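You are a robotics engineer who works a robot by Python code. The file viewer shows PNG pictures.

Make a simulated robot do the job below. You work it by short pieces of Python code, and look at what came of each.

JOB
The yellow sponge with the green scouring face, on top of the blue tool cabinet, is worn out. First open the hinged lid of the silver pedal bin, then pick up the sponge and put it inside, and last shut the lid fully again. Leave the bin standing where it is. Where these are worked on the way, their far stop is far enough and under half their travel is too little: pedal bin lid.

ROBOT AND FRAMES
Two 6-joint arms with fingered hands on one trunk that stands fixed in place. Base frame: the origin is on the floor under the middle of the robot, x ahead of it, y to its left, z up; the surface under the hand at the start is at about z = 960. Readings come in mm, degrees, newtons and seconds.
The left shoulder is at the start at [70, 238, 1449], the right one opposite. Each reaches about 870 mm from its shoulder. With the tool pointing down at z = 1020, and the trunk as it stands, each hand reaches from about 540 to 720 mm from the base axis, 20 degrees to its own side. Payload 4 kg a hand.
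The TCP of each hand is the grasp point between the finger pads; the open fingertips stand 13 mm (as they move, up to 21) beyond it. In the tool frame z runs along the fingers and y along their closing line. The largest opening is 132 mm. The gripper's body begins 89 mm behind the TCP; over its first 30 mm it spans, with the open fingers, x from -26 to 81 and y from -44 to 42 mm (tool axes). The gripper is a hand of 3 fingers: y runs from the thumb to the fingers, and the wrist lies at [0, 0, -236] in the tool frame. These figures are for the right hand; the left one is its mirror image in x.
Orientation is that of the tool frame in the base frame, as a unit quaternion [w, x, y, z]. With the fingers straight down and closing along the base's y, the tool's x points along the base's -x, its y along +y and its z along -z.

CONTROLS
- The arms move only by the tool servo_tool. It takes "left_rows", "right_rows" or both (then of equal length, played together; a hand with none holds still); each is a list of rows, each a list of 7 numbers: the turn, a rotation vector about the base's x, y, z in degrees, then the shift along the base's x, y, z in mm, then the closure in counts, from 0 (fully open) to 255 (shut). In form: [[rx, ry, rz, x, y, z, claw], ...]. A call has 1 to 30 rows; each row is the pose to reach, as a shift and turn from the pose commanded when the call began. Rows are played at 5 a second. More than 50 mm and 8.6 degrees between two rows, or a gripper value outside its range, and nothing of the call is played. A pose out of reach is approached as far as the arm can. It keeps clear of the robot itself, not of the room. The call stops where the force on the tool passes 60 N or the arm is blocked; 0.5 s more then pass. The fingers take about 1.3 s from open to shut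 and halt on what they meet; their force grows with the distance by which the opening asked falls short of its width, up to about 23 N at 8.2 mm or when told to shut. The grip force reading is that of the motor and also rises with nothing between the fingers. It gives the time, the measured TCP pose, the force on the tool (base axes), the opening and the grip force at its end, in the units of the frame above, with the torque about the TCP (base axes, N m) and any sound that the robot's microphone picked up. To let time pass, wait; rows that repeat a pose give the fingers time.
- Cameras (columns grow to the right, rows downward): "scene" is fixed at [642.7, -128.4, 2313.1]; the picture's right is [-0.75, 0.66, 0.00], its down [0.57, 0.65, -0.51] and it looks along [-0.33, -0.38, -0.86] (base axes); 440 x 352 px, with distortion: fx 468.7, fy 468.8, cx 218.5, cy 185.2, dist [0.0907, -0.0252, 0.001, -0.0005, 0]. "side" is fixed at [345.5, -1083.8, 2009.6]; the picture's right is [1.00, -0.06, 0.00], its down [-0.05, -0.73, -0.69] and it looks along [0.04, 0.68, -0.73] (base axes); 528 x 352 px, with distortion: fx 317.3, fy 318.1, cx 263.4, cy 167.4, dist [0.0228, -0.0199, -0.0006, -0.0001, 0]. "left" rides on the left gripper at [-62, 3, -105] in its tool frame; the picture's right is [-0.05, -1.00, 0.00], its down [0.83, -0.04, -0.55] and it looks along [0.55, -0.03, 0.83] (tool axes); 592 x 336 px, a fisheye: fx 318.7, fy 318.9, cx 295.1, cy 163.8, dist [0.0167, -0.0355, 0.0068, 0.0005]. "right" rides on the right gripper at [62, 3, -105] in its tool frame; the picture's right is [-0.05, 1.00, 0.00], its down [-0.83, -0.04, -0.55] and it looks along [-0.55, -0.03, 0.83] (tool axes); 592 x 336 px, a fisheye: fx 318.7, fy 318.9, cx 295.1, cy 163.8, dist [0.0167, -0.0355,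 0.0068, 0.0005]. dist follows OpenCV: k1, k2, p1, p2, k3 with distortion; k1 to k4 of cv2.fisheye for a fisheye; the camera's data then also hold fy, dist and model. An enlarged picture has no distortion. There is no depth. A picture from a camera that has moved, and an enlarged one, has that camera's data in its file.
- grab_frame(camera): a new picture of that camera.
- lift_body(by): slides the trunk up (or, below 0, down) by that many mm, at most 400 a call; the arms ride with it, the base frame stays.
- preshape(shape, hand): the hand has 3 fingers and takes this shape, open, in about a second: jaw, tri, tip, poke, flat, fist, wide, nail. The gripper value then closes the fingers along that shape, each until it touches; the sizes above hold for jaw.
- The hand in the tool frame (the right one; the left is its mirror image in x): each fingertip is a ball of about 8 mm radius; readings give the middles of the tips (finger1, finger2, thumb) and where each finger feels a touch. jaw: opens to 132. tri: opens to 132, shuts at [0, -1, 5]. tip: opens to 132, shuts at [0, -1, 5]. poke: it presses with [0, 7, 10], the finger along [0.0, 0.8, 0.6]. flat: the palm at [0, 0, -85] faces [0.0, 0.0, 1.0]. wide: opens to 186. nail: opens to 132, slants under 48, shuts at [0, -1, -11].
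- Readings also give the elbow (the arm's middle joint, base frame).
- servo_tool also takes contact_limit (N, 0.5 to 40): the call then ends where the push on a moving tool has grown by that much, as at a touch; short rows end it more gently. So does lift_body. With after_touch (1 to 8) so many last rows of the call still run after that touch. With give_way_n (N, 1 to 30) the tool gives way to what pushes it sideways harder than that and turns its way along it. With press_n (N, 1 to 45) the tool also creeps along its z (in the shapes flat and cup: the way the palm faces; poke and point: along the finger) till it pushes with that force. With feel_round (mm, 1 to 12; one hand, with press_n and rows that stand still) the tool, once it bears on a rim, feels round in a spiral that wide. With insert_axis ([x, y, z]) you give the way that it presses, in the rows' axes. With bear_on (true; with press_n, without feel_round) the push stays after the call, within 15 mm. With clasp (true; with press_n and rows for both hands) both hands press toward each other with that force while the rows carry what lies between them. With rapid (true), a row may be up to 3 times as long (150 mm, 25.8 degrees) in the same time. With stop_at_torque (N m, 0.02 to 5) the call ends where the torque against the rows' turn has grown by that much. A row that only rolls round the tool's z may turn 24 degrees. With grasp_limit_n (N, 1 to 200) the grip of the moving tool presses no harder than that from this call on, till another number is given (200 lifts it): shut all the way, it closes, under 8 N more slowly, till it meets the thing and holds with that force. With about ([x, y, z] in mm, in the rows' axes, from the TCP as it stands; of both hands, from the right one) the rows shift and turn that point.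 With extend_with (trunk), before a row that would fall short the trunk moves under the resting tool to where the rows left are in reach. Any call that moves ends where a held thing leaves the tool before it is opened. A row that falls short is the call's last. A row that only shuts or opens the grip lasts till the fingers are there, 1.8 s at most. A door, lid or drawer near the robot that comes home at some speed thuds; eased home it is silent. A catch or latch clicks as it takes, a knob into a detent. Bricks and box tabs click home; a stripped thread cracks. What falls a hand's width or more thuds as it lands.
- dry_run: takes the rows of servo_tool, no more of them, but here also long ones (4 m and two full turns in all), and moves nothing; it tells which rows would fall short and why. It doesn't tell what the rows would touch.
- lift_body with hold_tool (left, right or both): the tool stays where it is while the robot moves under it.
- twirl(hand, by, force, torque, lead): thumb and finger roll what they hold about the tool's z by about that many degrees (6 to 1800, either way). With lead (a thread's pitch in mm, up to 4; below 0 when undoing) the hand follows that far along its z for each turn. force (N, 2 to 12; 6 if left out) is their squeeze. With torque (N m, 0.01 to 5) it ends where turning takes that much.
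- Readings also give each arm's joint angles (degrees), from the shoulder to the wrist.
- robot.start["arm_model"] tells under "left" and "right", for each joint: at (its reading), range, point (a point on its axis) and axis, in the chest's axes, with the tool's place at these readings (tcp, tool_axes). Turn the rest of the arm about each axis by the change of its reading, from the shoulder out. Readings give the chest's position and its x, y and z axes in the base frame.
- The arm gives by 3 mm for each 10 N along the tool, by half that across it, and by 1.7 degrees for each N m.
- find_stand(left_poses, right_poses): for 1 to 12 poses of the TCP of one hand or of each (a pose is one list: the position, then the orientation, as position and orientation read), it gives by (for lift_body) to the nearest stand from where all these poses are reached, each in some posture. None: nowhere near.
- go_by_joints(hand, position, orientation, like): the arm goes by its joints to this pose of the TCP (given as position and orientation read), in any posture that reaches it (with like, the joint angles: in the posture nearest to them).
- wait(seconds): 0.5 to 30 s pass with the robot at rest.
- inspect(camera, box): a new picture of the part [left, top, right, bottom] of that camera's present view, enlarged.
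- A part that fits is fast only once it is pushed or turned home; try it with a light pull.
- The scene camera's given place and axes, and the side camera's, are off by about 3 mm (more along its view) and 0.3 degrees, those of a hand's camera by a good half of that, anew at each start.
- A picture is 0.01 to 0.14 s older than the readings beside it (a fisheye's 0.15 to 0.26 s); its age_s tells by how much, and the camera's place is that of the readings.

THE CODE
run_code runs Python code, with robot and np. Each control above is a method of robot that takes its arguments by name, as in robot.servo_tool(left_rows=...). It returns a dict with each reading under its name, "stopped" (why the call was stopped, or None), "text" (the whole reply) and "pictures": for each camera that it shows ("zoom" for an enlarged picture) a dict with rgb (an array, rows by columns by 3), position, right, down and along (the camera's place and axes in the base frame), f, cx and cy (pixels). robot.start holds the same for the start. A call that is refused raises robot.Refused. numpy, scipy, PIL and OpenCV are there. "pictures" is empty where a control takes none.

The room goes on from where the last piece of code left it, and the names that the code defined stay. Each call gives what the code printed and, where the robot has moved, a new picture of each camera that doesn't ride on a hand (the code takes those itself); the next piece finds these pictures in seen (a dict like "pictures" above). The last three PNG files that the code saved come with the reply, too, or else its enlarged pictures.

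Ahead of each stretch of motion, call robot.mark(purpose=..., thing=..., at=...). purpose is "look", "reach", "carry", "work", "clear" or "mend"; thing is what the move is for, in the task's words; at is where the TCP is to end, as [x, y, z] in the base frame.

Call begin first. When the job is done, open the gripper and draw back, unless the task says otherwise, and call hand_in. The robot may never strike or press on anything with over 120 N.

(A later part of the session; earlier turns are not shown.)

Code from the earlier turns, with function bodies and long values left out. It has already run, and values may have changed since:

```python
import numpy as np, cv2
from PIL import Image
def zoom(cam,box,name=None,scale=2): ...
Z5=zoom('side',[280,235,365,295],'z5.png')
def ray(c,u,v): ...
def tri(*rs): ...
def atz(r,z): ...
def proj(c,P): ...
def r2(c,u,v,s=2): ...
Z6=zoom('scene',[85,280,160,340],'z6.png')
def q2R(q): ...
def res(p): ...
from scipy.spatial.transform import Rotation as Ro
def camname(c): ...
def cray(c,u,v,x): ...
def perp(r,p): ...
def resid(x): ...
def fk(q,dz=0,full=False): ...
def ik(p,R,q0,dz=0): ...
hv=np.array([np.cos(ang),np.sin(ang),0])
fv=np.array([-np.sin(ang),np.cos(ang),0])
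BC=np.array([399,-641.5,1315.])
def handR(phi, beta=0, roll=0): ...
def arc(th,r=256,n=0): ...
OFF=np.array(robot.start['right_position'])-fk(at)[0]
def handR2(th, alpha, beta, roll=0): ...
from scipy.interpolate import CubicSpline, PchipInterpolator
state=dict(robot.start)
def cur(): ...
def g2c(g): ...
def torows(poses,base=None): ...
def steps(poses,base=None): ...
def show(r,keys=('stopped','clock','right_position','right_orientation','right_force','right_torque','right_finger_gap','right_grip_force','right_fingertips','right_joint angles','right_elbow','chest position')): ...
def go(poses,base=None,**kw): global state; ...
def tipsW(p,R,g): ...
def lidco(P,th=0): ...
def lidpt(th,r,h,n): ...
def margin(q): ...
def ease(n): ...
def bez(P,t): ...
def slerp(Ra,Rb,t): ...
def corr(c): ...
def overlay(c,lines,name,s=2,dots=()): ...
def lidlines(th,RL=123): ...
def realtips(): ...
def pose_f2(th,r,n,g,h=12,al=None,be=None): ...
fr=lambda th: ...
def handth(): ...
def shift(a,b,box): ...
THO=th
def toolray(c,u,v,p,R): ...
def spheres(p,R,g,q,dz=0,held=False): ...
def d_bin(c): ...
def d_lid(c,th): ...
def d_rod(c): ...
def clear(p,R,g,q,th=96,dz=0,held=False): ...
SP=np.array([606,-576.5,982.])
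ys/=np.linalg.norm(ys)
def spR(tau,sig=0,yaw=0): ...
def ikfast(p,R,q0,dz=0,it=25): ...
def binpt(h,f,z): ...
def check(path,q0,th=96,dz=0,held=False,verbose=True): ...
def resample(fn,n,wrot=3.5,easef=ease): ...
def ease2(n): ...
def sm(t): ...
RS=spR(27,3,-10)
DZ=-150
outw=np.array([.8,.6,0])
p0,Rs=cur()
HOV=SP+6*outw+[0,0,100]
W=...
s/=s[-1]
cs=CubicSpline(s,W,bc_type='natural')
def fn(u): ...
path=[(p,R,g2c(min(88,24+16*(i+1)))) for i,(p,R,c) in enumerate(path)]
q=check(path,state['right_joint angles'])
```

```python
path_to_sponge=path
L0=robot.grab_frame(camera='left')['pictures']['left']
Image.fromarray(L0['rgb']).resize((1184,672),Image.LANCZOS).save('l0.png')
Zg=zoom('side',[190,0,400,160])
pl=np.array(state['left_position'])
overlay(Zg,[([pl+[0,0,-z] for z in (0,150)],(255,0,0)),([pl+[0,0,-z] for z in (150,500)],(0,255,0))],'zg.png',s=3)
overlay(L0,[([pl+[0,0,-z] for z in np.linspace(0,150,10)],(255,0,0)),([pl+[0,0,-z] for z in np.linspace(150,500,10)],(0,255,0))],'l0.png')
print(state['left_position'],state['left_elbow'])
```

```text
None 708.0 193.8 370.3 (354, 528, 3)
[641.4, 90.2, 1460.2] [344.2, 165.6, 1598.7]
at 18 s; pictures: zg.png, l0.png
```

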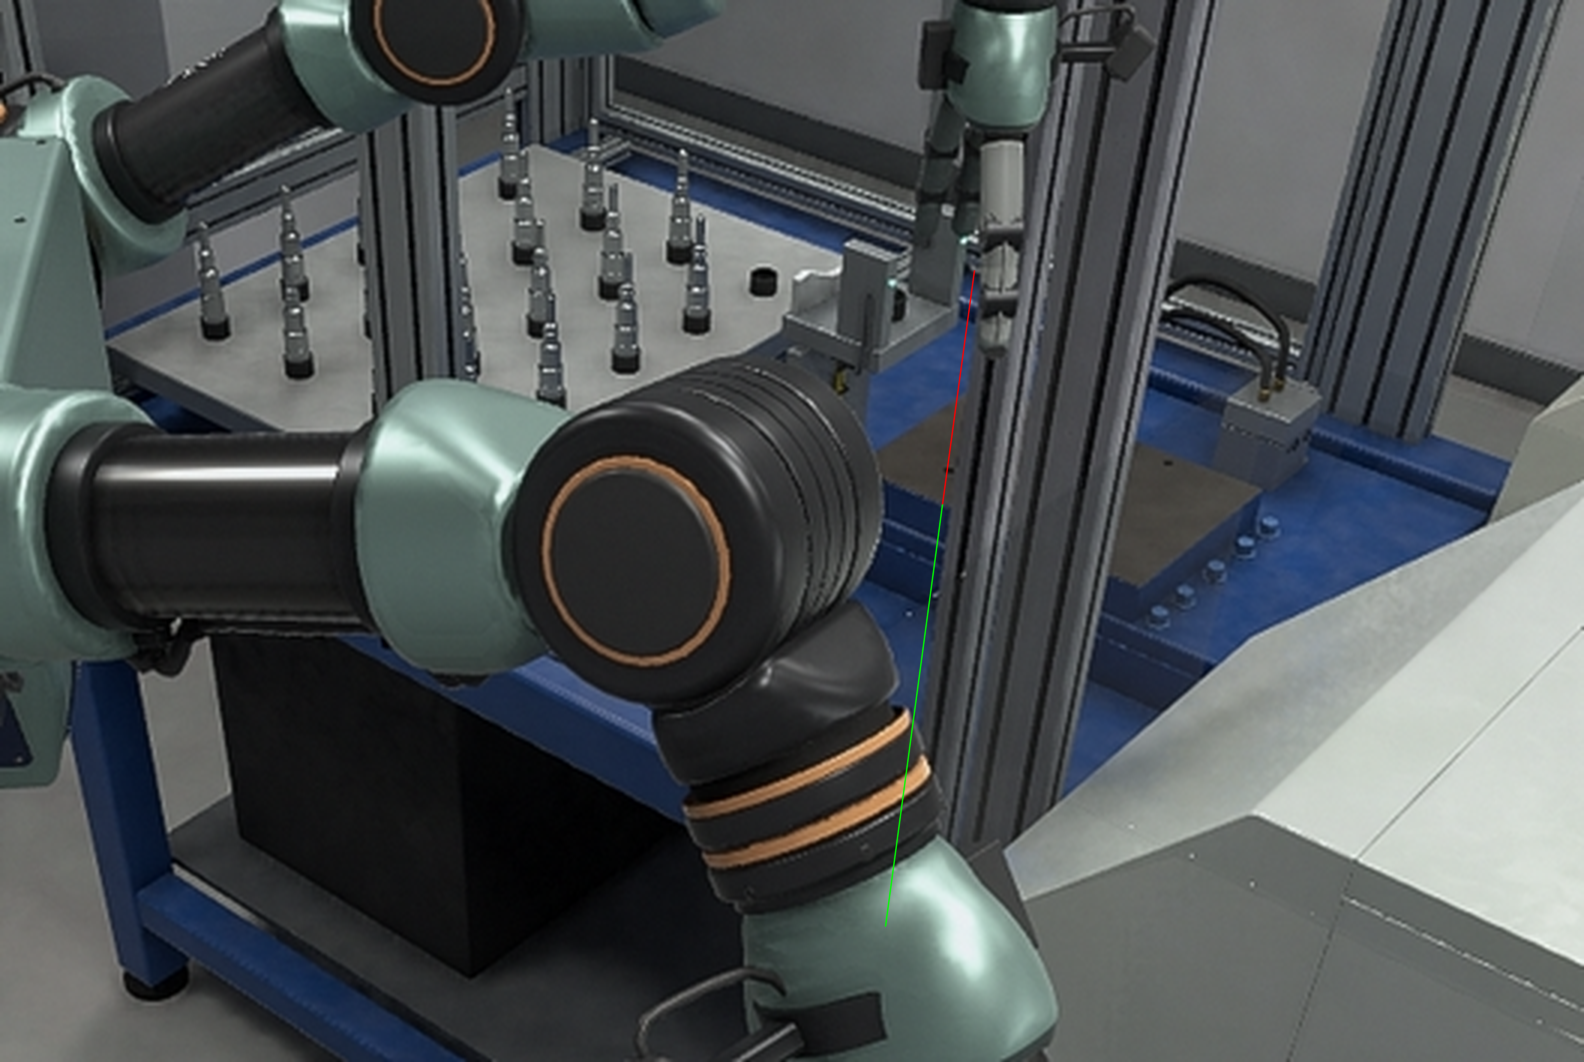

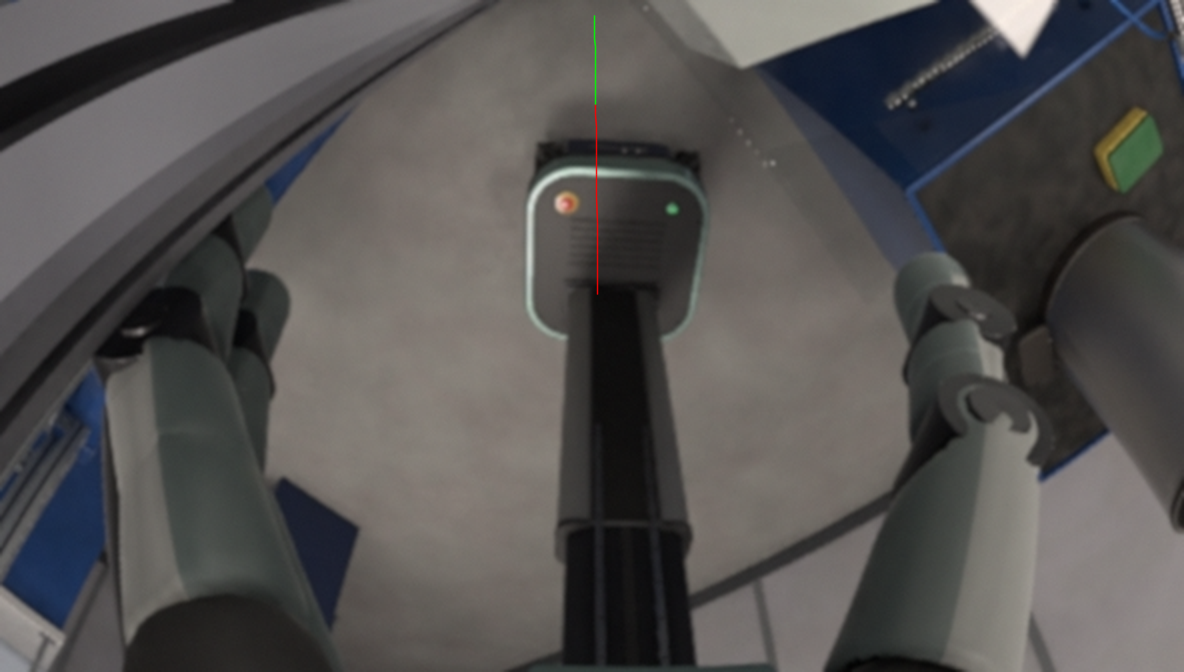

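```python
Zh=zoom('left',[0,20,260,240],'zh.png',2)
Zi=zoom('side',[300,0,365,70],'zi.png',2)
Rl=q2R(state['left_orientation']);lt=[pl+Rl@np.array(t) for t in state['left_fingertips']];print(lt)
print(state['text'])
print(Zh['position'],Zh['along'])
for u,v in [(500,0),(420,50),(330,110),(250,195),(170,285),(95,360),(0,460)]:
    o,d=r2(L0,u,v);print((u,v),np.degrees(np.arctan2(d[1],d[0])).round(1),d.round(2))
for t in lt: print(np.degrees(np.arctan2(*(t-L0['position'])[[1,0]])).round(1),np.linalg.norm((t-L0['position'])[:2]))
for u,v in [(945,560),(915,720),(1080,690),(1160,290),(1215,0),(1055,820)]:
    o,d=r2(corr(Zg),u,v,3);print((u,v),[ (o+d*(y-o[1])/d[1]).round(0) for y in (120,160,200,260)])
```

```text
zh.png 411.5 637.4 376.8 (592, 592, 3)
zi.png 1621.7 -87.7 848.4 (354, 528, 3)
[array([ 652.69047105,  163.6190579 , 1455.57104764]), array([ 628.78972045,  164.0205591 , 1455.2204514 ]), array([ 640.99150124,   15.31699752, 1455.80124249])]
clock: 18.5
left_position: [641.4, 90.2, 1460.2]
left_orientation: [-0.001, 0.0, 1.0, 0.002]
left_force: [-0.1, 0.5, 0.1]
left_torque: [-0.02, -0.04, 0.01]
left_finger_gap: 132.0
left_grip_force: 0.1
left_shape: jaw
left_fingertips: [[-11.3, 73.4, 4.9], [12.6, 73.8, 5.3], [0.4, -74.9, 4.1]]
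left_joint angles: [112.9, -13.2, 0.0, 1.8, 5.5, -114.2, 104.4]
left_elbow: [344.2, 165.6, 1598.7]
right_position: [487.2, -756.6, 1557.0]
right_orientation: [0.103, -0.306, 0.897, -0.303]
right_force: [-1.0, 0.6, 0.4]
right_torque: [0.0, 0.01, 0.01]
right_finger_gap: 23.7
right_grip_force: 0.0
right_shape: jaw
right_fingertips: [[12.0, 20.2, 5.1], [-11.9, 20.1, 5.1], [0.0, -20.8, 3.9]]
right_touch: [[12.0, 15.2, 10.4], [-10.4, 15.0, 9.8], -]
right_joint angles: [-11.3, 131.6, 0.0, 52.1, -64.5, 69.9, 25.0]
right_elbow: [139.0, -476.4, 1648.2]
right joints allow a turn about the tool's z of: [140.0, -190.0]
trunk travel left (down, up): [-894.0, 46.0]
chest position: [5.2, -1.5, 1449.4]
chest axes: [[1.0, 0.0, -0.0027], [0.0, 1.0, 0.0015], [0.0027, -0.0015, 1.0]]
stopped in row 2 (right hand): the force on the tool changed by as much as was asked; the commanded pose now lies on the row's line, as far along as the tool got
[ 704.1   94.3 1565. ] [-0.5585 -0.0258 -0.8291]
(500, 0) 121.5 [-0.08  0.14 -0.99]
(420, 50) 121.7 [-0.16  0.25 -0.96]
(330, 110) 121.3 [-0.23  0.38 -0.89]
(250, 195) 124.1 [-0.33  0.49 -0.81]
(170, 285) 125.3 [-0.42  0.59 -0.69]
(95, 360) 124.7 [-0.47  0.68 -0.56]
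(0, 460) 123.4 [-0.51  0.77 -0.37]
126.6 86.30221002905813
137.2 102.62842962120888
-128.6 101.09894805075731
(945, 560) [array([ 656.,  120., 1251.]), array([ 666.,  160., 1226.]), array([ 677.,  200., 1201.]), array([ 692.,  260., 1163.])]
(915, 720) [array([ 651.,  120., 1124.]), array([ 661.,  160., 1095.]), array([ 671.,  200., 1065.]), array([ 686.,  260., 1021.])]
(1080, 690) [array([ 764.,  120., 1144.]), array([ 778.,  160., 1115.]), array([ 791.,  200., 1087.]), array([ 812.,  260., 1043.])]
(1160, 290) [array([ 763.,  120., 1430.]), array([ 777.,  160., 1411.]), array([ 791.,  200., 1392.]), array([ 812.,  260., 1363.])]
(1215, 0) [array([ 761.,  120., 1592.]), array([ 775.,  160., 1578.]), array([ 789.,  200., 1564.]), array([ 810.,  260., 1543.])]
(1055, 820) [array([ 765.,  120., 1030.]), array([779., 160., 997.]), array([793., 200., 965.]), array([813., 260., 916.])]
at 18 s; pictures: zh.png, zi.png
```

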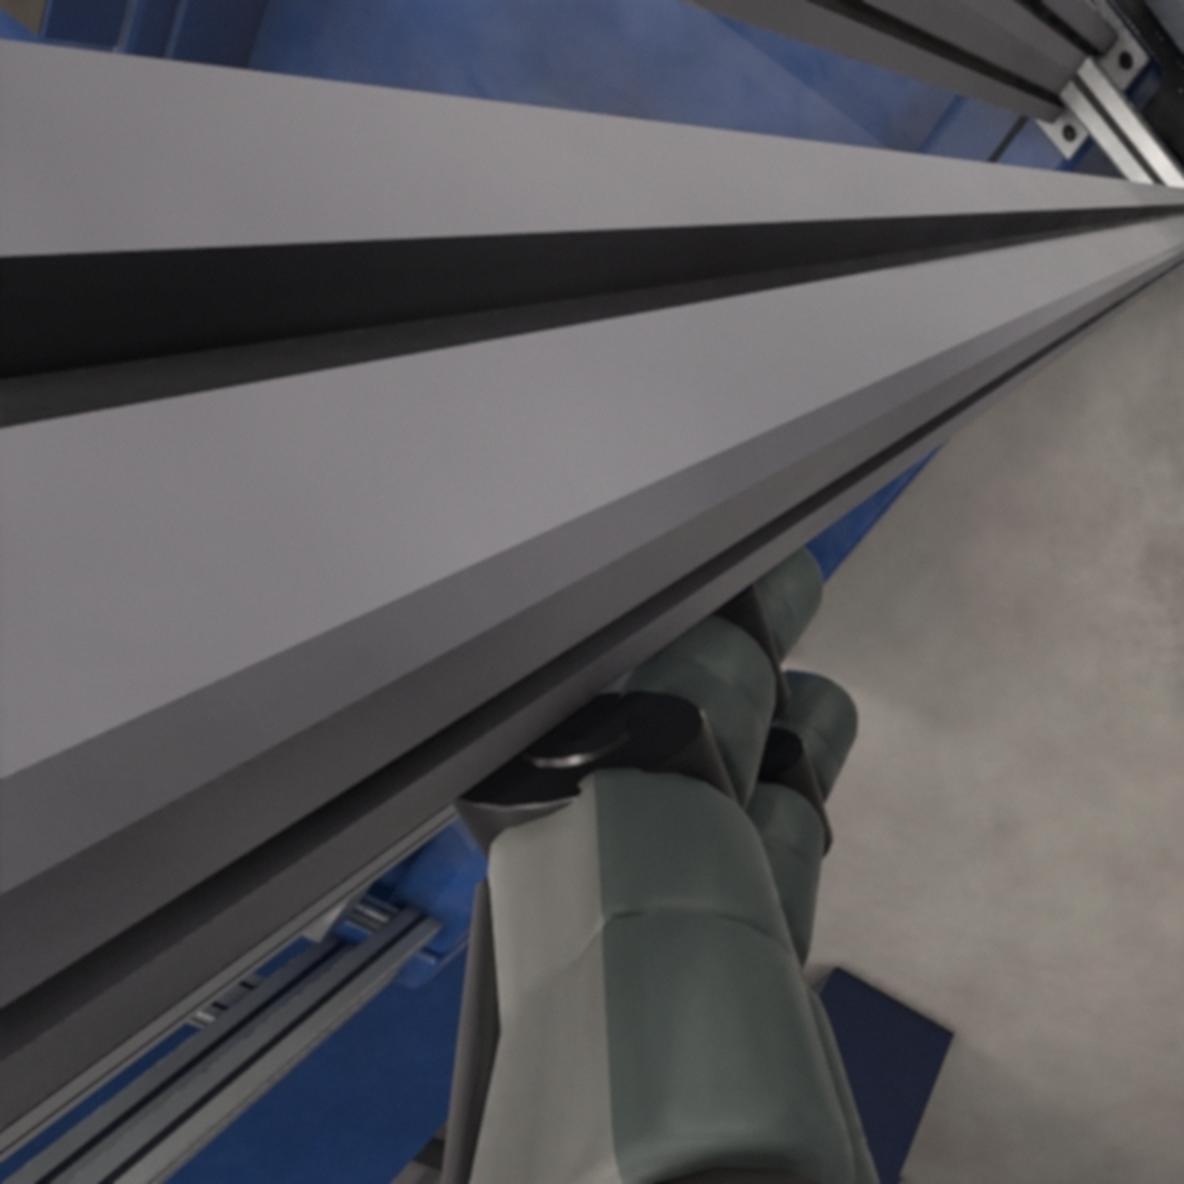

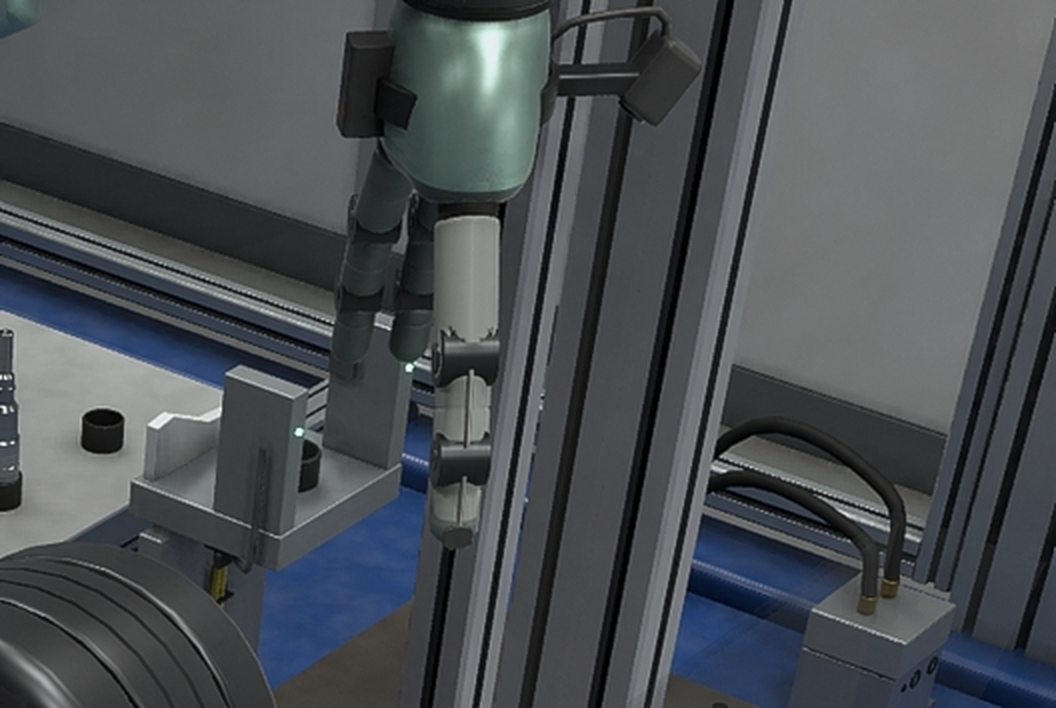

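```python
robot.mark(purpose='reach',thing='yellow sponge',at=[606,-576,985])
rows=torows(path_to_sponge)
lrows=[[0,0,0,0,0,0,int(min(130,22*(i+1)))] for i in range(len(rows))]
r=robot.servo_tool(right_rows=rows,left_rows=lrows);state=r;print(r['text'])
R6=robot.grab_frame(camera='right')['pictures']['right']
spq=[np.array(x) for x in ([662.7,-580.4,992],[589.7,-521.5,992],[549.2,-572.5,992],[622.2,-631.4,992],[662.7,-580.4,992])]
overlay(R6,[(spq,(255,0,0))],'oc.png')
L1=robot.grab_frame(camera='left')['pictures']['left'];Image.fromarray(L1['rgb']).save('l1.png')
Zd=zoom('scene',[20,90,260,350]);overlay(Zd,lidlines(THO)+lidlines(0)[:1],'oa.png')
```

```text
clock: 24.7
left_position: [641.9, 90.4, 1460.3]
left_orientation: [-0.001, 0.0, 1.0, 0.002]
left_force: [-0.9, 0.0, 0.0]
left_torque: [0.01, 0.01, 0.02]
left_finger_gap: 64.6
left_grip_force: 0.1
left_shape: jaw
left_fingertips: [[-12.1, 40.3, 5.4], [11.1, 40.2, 4.9], [-0.4, -40.7, 4.2]]
left_joint angles: [113.1, -13.2, 0.0, 1.5, 5.6, -114.1, 104.4]
left_elbow: [345.1, 162.7, 1597.9]
right_position: [610.6, -571.2, 1234.2]
right_orientation: [0.202, 0.395, 0.888, -0.122]
right_force: [-0.1, 0.5, -0.1]
right_torque: [-0.01, -0.02, 0.0]
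right_finger_gap: 86.7
right_grip_force: 0.1
right_shape: jaw
right_fingertips: [[12.2, 52.2, 5.6], [-12.1, 52.1, 6.2], [-0.1, -53.2, 4.7]]
right_joint angles: [-45.7, 144.1, 0.0, 77.8, -61.8, 39.1, 151.3]
right_elbow: [276.2, -426.0, 1608.7]
left joints allow a turn about the tool's z of: [270.0, -60.0]
right joints allow a turn about the tool's z of: [20.0, -320.0]
trunk travel left (down, up): [-894.0, 46.0]
chest position: [4.2, -2.6, 1447.8]
chest axes: [[1.0, 0.0, -0.0035], [0.0, 1.0, 0.0013], [0.0035, -0.0013, 1.0]]
None 638.1 312.0 129.0 (351, 440, 3)
at 25 s; pictures: scene, side, oc.png, l1.png, oa.png
```

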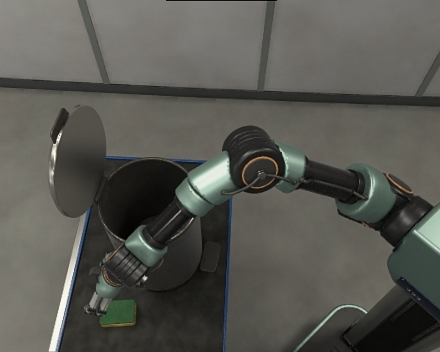

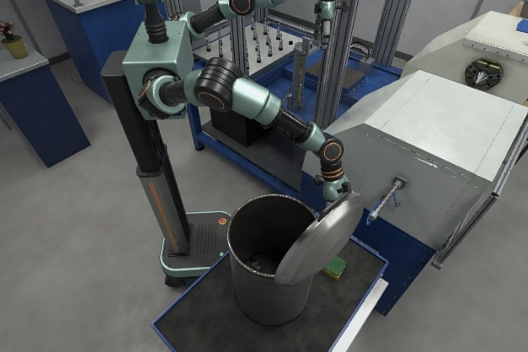

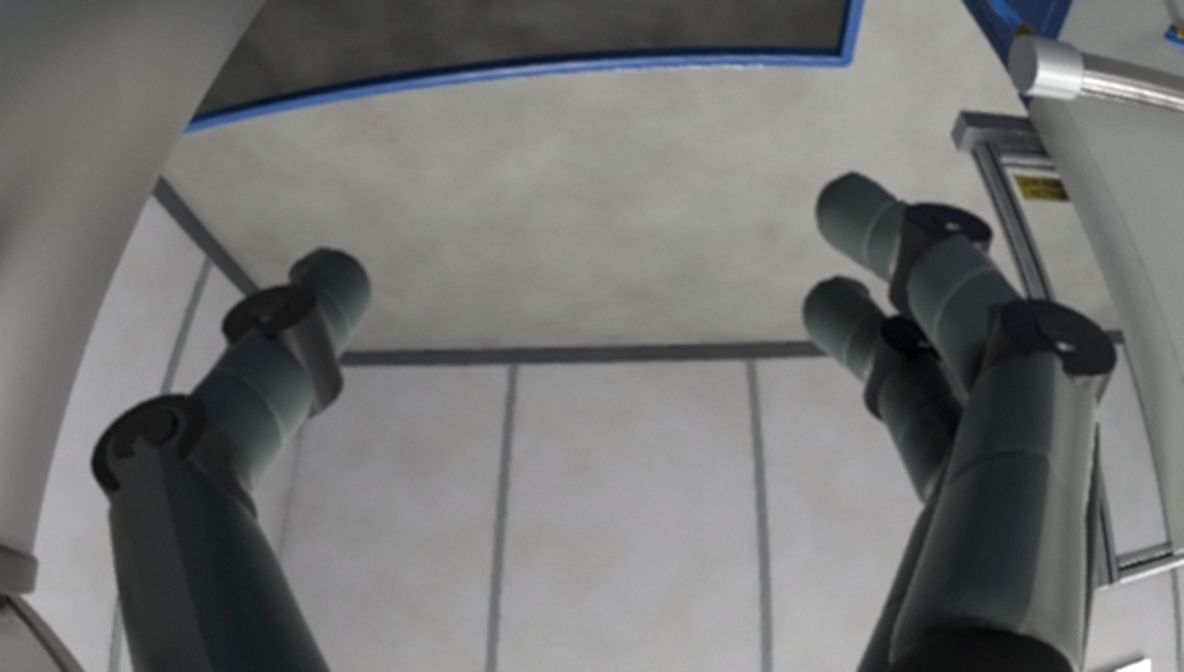

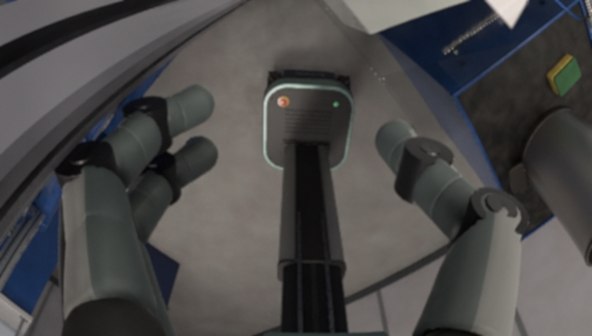

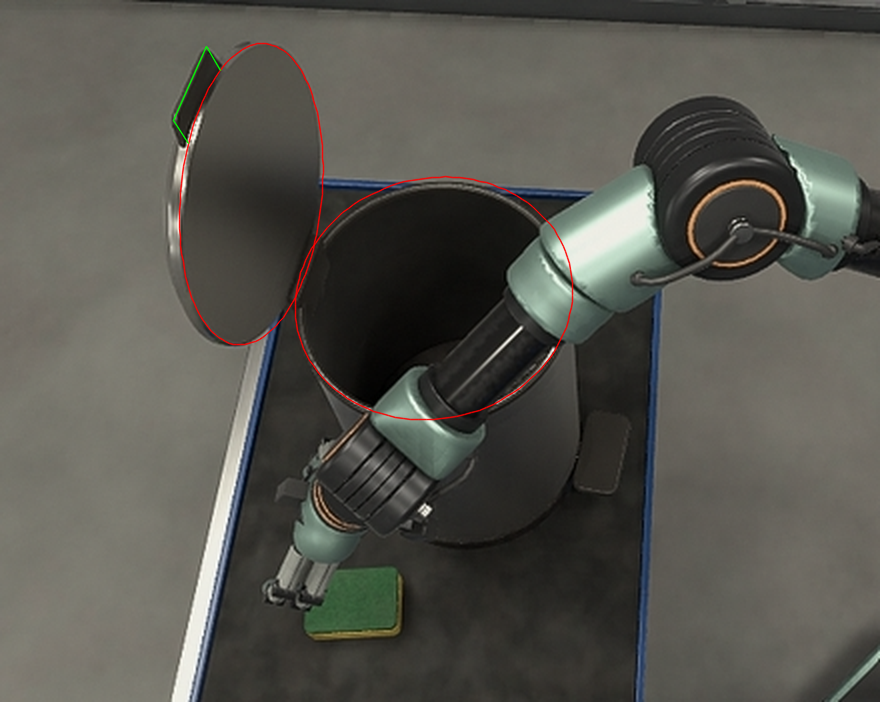

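```python
r=robot.lift_body(by=-150);state=r;print(r['text'])
R7=robot.grab_frame(camera='right')['pictures']['right']
overlay(R7,[(spq,(255,0,0))],'oc.png')
Zj=zoom('right',[170,0,420,110]);overlay(Zj,[(spq,(255,0,0))],'ob.png')
Zd=zoom('scene',[60,180,260,350]);overlay(Zd,[(spq,(255,0,0))]+lidlines(0)[:1],'oa.png')
```

```text
clock: 27.0
left_position: [641.0, 90.4, 1312.0]
left_orientation: [-0.001, 0.0, 1.0, 0.001]
left_force: [0.3, -1.0, -0.1]
left_torque: [-0.01, 0.02, 0.02]
left_finger_gap: 64.6
left_grip_force: 0.1
left_shape: jaw
left_fingertips: [[-12.1, 40.3, 5.4], [11.1, 40.2, 4.9], [-0.4, -40.7, 4.2]]
left_joint angles: [113.2, -13.2, 0.0, 1.5, 5.6, -114.1, 104.5]
left_elbow: [346.3, 163.2, 1448.1]
right_position: [609.3, -570.9, 1084.8]
right_orientation: [0.202, 0.395, 0.888, -0.122]
right_force: [0.2, -0.3, -0.5]
right_torque: [-0.06, 0.0, -0.03]
right_finger_gap: 86.7
right_grip_force: 0.1
right_shape: jaw
right_fingertips: [[12.2, 52.2, 5.6], [-12.1, 52.1, 6.2], [-0.1, -53.2, 4.7]]
right_joint angles: [-45.7, 144.2, 0.0, 77.7, -61.6, 39.2, 151.1]
right_elbow: [276.2, -426.0, 1457.0]
trunk travel left (down, up): [-744.0, 196.0]
chest position: [3.5, -1.1, 1296.8]
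chest axes: [[1.0, 0.0, -0.0032], [0.0, 1.0, 0.0012], [0.0032, -0.0012, 1.0]]
None 647.6 296.1 544.8 (592, 592, 3)
None 978.6 340.3 10.8 (351, 440, 3)
at 27 s; pictures: scene, side, oc.png, ob.png, oa.png
```

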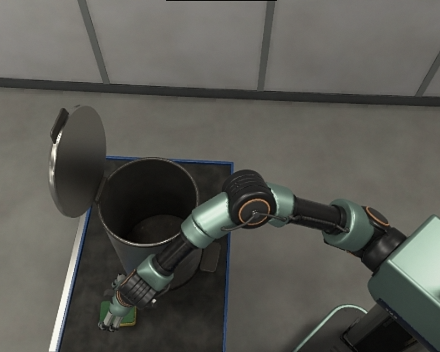

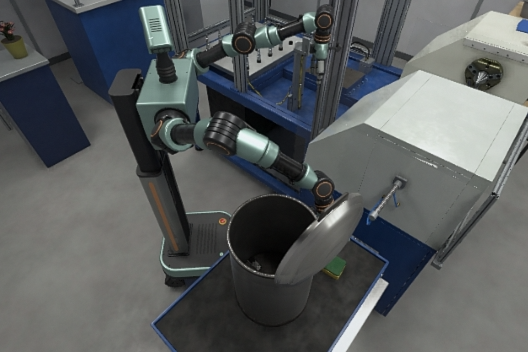

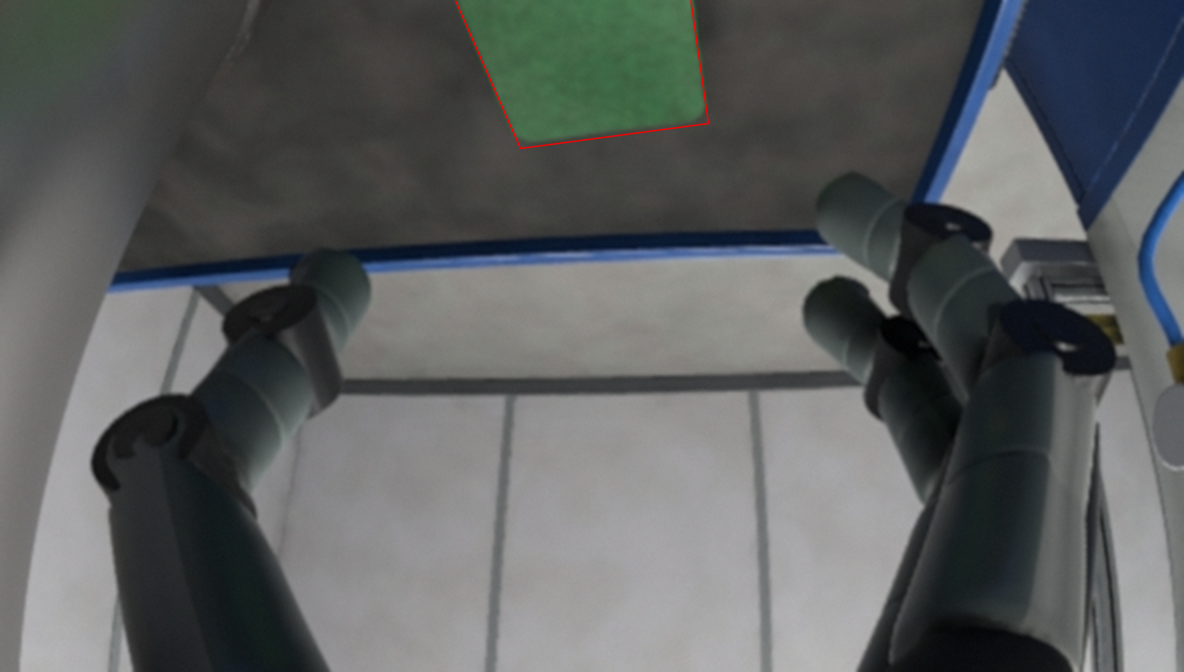

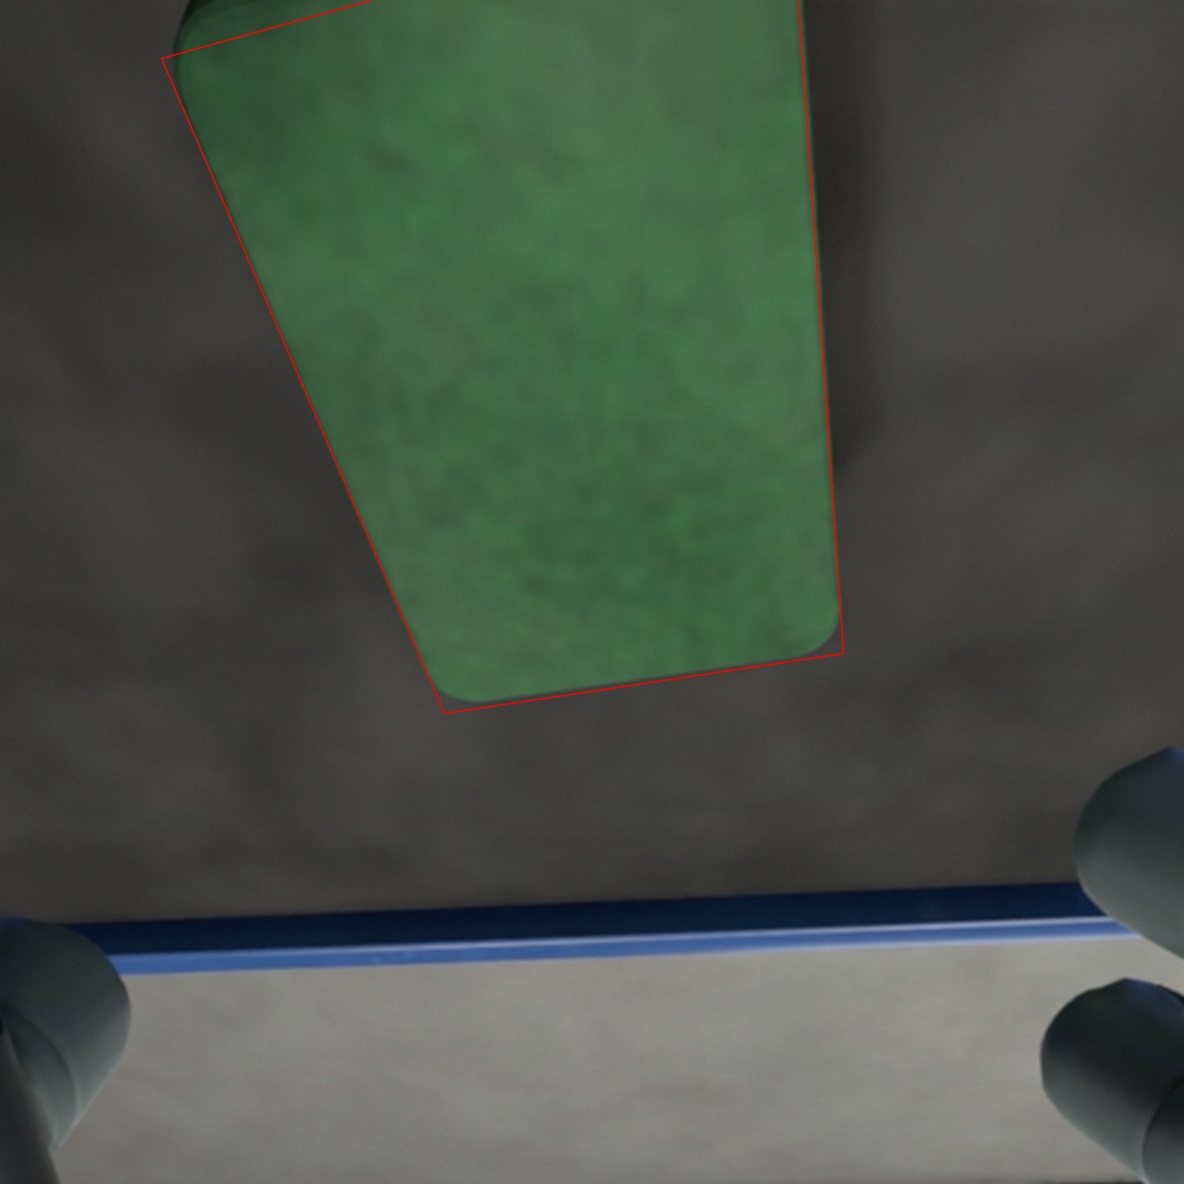

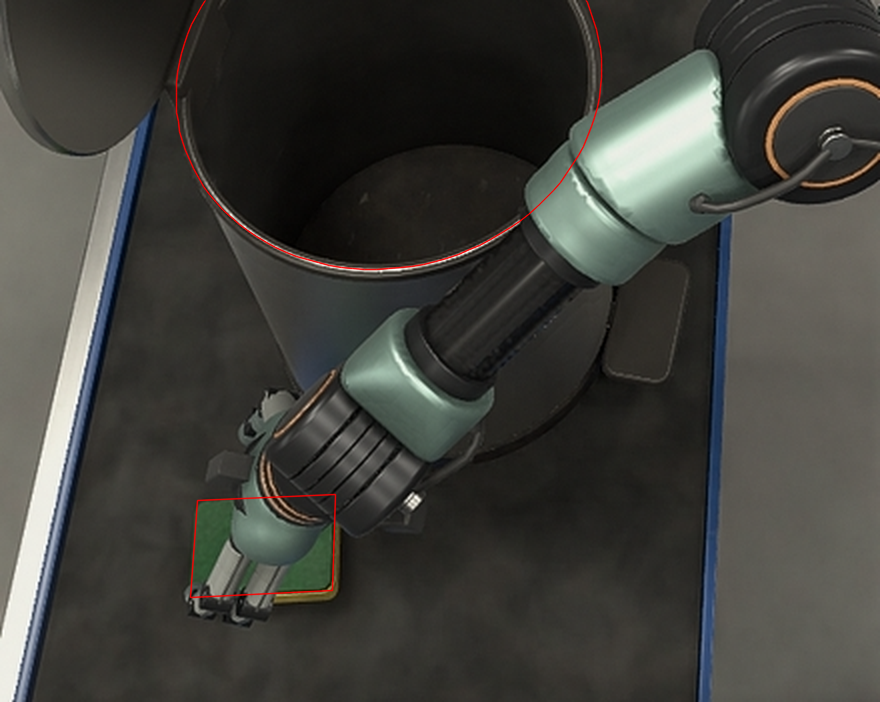

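```python
def zbelow(c,u,v,xy):
    o,d=r2(corr(c),u,v);t=((np.array(xy)-o[:2])@d[:2])/(d[:2]@d[:2]);return (o+t*d).round(1)
print(zbelow(Z5,703,529,[622.2,-631.4]),zbelow(Z6,207,548,[662.7,-580.4]),zbelow(Z6,590,527,[589.7,-521.5]))
p0,Rs=cur()
PS=np.array([605.,-575.,983.5])
path=[(p0+(PS-p0)*t,slerp(Rs,RS,t),g2c(87)) for t in ease2(8)]
q=check(path,state['right_joint angles'],dz=-151)
xs=np.array([ys[1],-ys[0],0])
print([((t-SP)@xs,(t-SP)@ys,t[2]) for t in tipsW(PS,RS,87)])
print(robot.dry_run(right_rows=torows(path))['text'])
```

```text
[ 622.3 -631.4  967.1] [ 660.8 -580.5  959.7] [ 589.5 -521.5  965.9]
[ 609. -571. 1079.] (6.0, 0.0) 87 [-46, 144, 0, 78, -62, 39, 152] 3 0.1 ((25, 'hand17'), (151, 'wrist'), 68)
[ 609. -572. 1067.] (11.7, 0.0) 87 [-47, 144, 0, 78, -63, 37, 153] 3 0.2 ((24, 'hand17'), (155, 'wrist'), 68)
[ 608. -572. 1052.] (15.5, 0.1) 87 [-49, 144, 0, 78, -64, 36, 154] 3 0.3 ((23, 'fore'), (160, 'wrist'), 70)
[ 607. -573. 1034.] (17.4, 0.1) 87 [-52, 144, 0, 78, -65, 34, 156] 3 0.0 ((20, 'fore'), (167, 'wrist'), 74)
[ 606. -574. 1017.] (17.4, 0.1) 87 [-54, 144, 0, 77, -65, 32, 157] 3 0.0 ((18, 'fore'), (175, 'wrist'), 81)
[ 606. -574. 1001.] (15.5, 0.1) 87 [-56, 144, 0, 77, -66, 30, 158] 3 0.3 ((18, 'fore'), (182, 'wrist'), 89)
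[ 605. -575.  990.] (11.7, 0.0) 87 [-58, 144, 0, 76, -66, 29, 159] 3 0.2 ((18, 'fore'), (188, 'wrist'), 96)
[ 605. -575.  984.] (6.0, 0.0) 87 [-59, 145, 0, 76, -66, 28, 159] 2 0.0 ((19, 'fore'), (192, 'wrist'), 100)
[(np.float64(-1.1695708552701187), np.float64(52.15268193046572), np.float64(970.9153512414659)), (np.float64(19.988733585915075), np.float64(49.00093951887083), np.float64(981.7961909583756)), (np.float64(-9.064075175577123), np.float64(-51.57807466806934), np.float64(982.6884959799005))]
every row is in reach
right fingertips at the last pose, as now bent (base frame): [[639.0, -536.0, 970.0], [654.0, -552.0, 980.0], [567.0, -613.0, 981.0]]
at 27 s; pictures: scene, side
```

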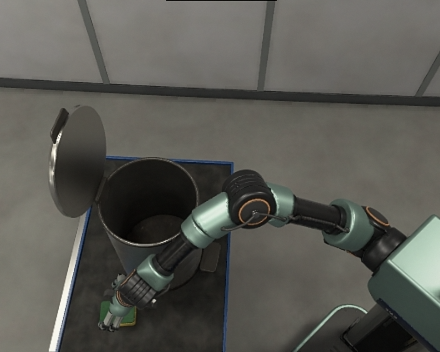

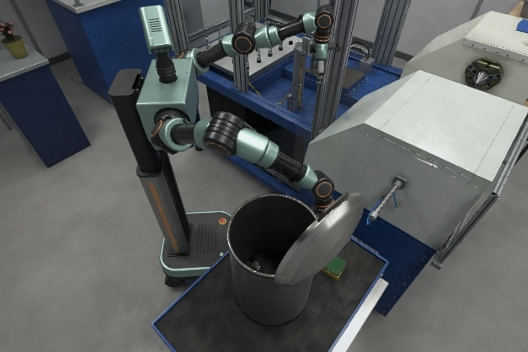

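```python
PS=np.array([604.5,-575.,986.5])
path=[(p0+(PS-p0)*t,slerp(Rs,RS,t),g2c(87)) for t in ease2(8)]
path+=[(PS,RS,g2c(87)),(PS,RS,255)]
go(path,grasp_limit_n=9)
print(realtips())
R8=robot.grab_frame(camera='right')['pictures']['right']
overlay(R8,[(spq,(255,0,0))],'oc.png')
L1=robot.inspect(camera='left',box=[500,20,592,130])['pictures']['zoom'];Image.fromarray(L1['rgb']).save('l1.png')
Zd=zoom('side',[290,215,370,295],'oa.png')
```

```text
clock: 30.8
right_position: [605.5, -577.5, 984.2]
right_orientation: [0.202, 0.396, 0.888, -0.118]
right_force: [0.2, 1.3, 0.3]
right_mean force: [0.0, -0.06, -0.02]
right_torque: [0.0, 0.03, 0.0]
right_finger_gap: 53.5
right_grip_force: 0.1
right_shape: jaw
right_fingertips: [[13.0, 31.3, 6.2], [-12.2, 34.6, 6.0], [0.5, -38.8, 4.8]]
right_joint angles: [-59.1, 144.5, 0.0, 75.2, -64.9, 28.5, 158.1]
right_elbow: [309.5, -423.9, 1409.4]
right joints allow a turn about the tool's z of: [10.0, -330.0]
trunk travel left (down, up): [-744.0, 196.0]
chest position: [4.0, -1.1, 1296.8]
[array([ 622.78558847, -550.65604227,  971.24853813]), array([ 640.45133868, -564.92919423,  982.65767492]), array([ 577.33591684, -604.49765221,  981.62294838])]
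oa.png 1413.0 -32.0 -211.1 (354, 528, 3)
at 31 s; pictures: scene, side, oc.png, l1.png, oa.png
```

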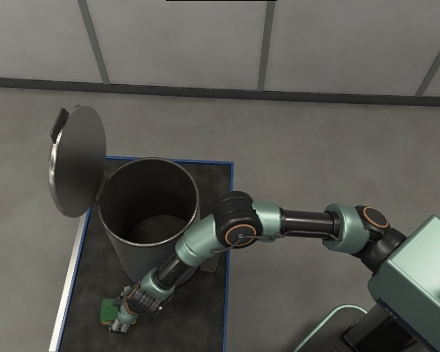

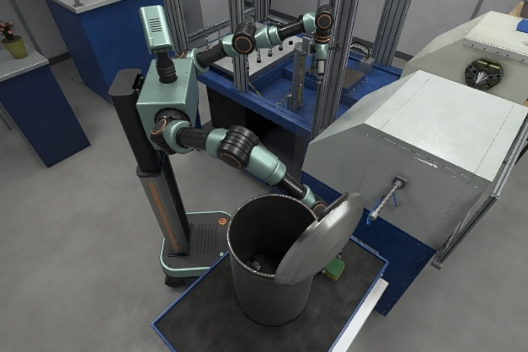

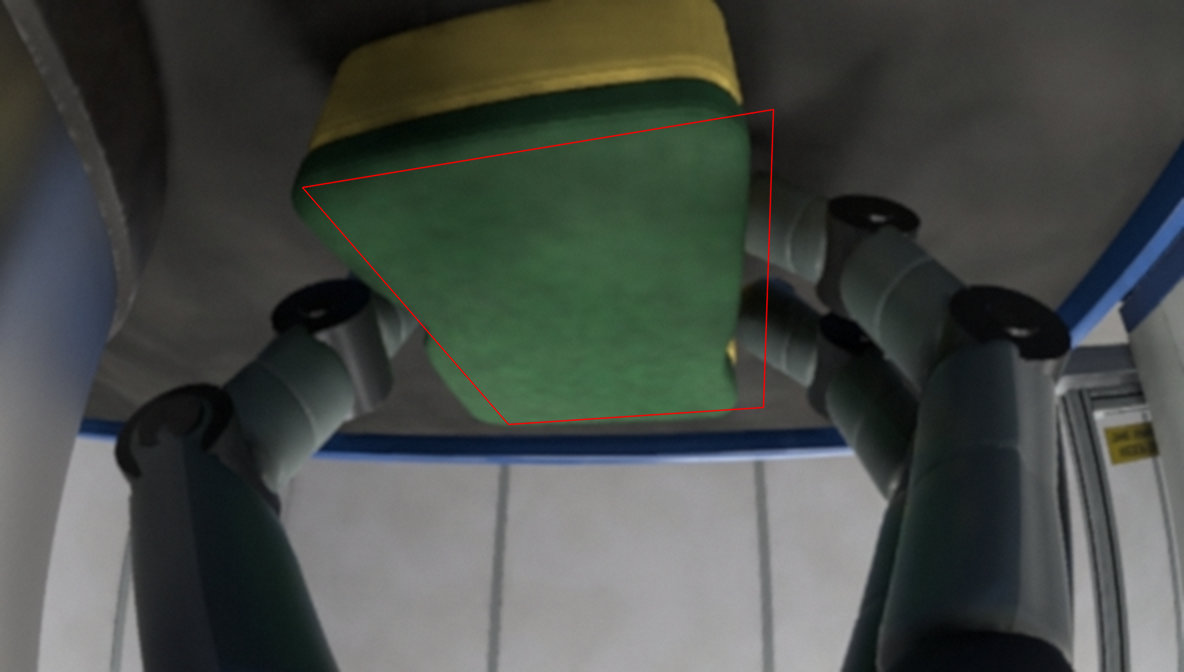

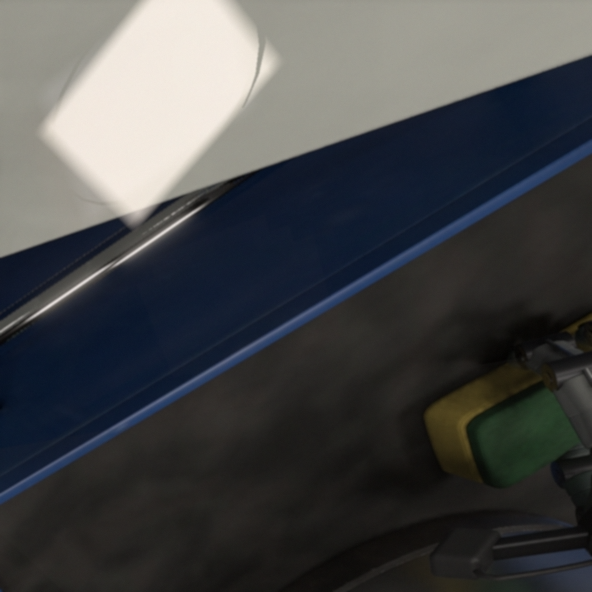

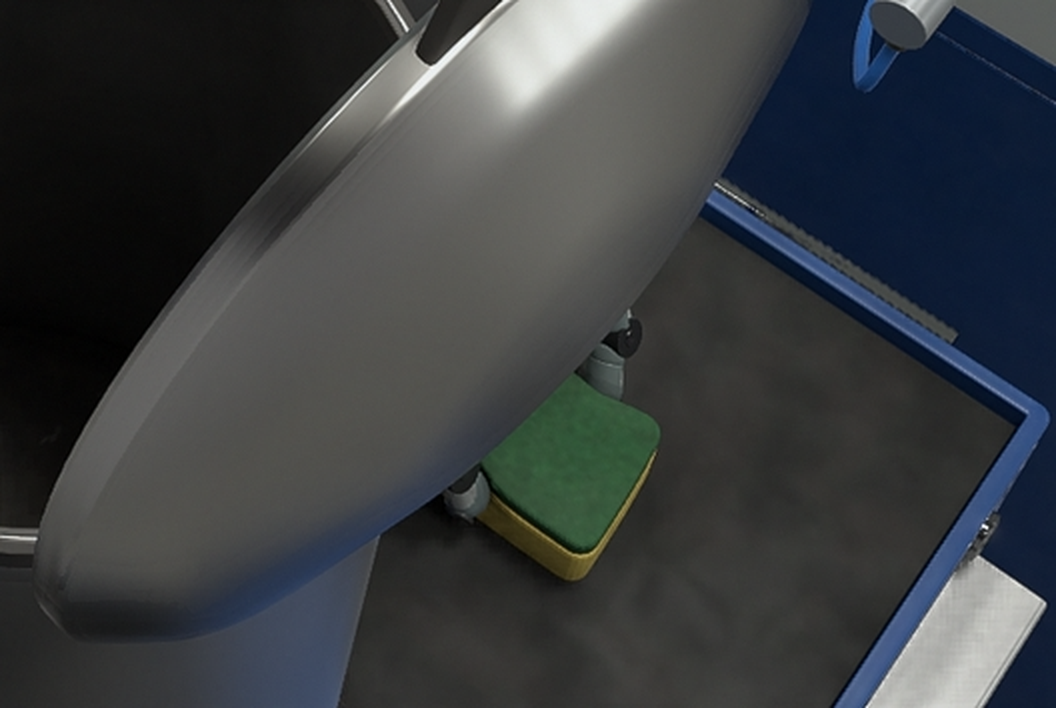

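```python
r=robot.wait(seconds=0.5);state=r;show(r)
R8=robot.grab_frame(camera='right')['pictures']['right']
overlay(R8,[(spq,(255,0,0))],'oc.png')
```

```text
clock: 31.3
right_position: [605.4, -577.6, 984.1]
right_orientation: [0.202, 0.396, 0.888, -0.118]
right_force: [-0.1, 0.5, 0.9]
right_mean force: [0.11, -0.13, -0.13]
right_torque: [-0.03, -0.01, 0.02]
right_finger_gap: 51.1
right_grip_force: 0.0
right_shape: jaw
right_fingertips: [[11.8, 28.1, 6.0], [-11.5, 29.6, 5.5], [0.1, -41.2, 4.0]]
right_joint angles: [-59.1, 144.5, 0.0, 75.2, -64.9, 28.5, 158.1]
right_elbow: [309.5, -423.9, 1409.4]
trunk travel left (down, up): [-744.0, 196.0]
chest position: [4.0, -1.1, 1296.8]
at 31 s; pictures: scene, side, oc.png
```

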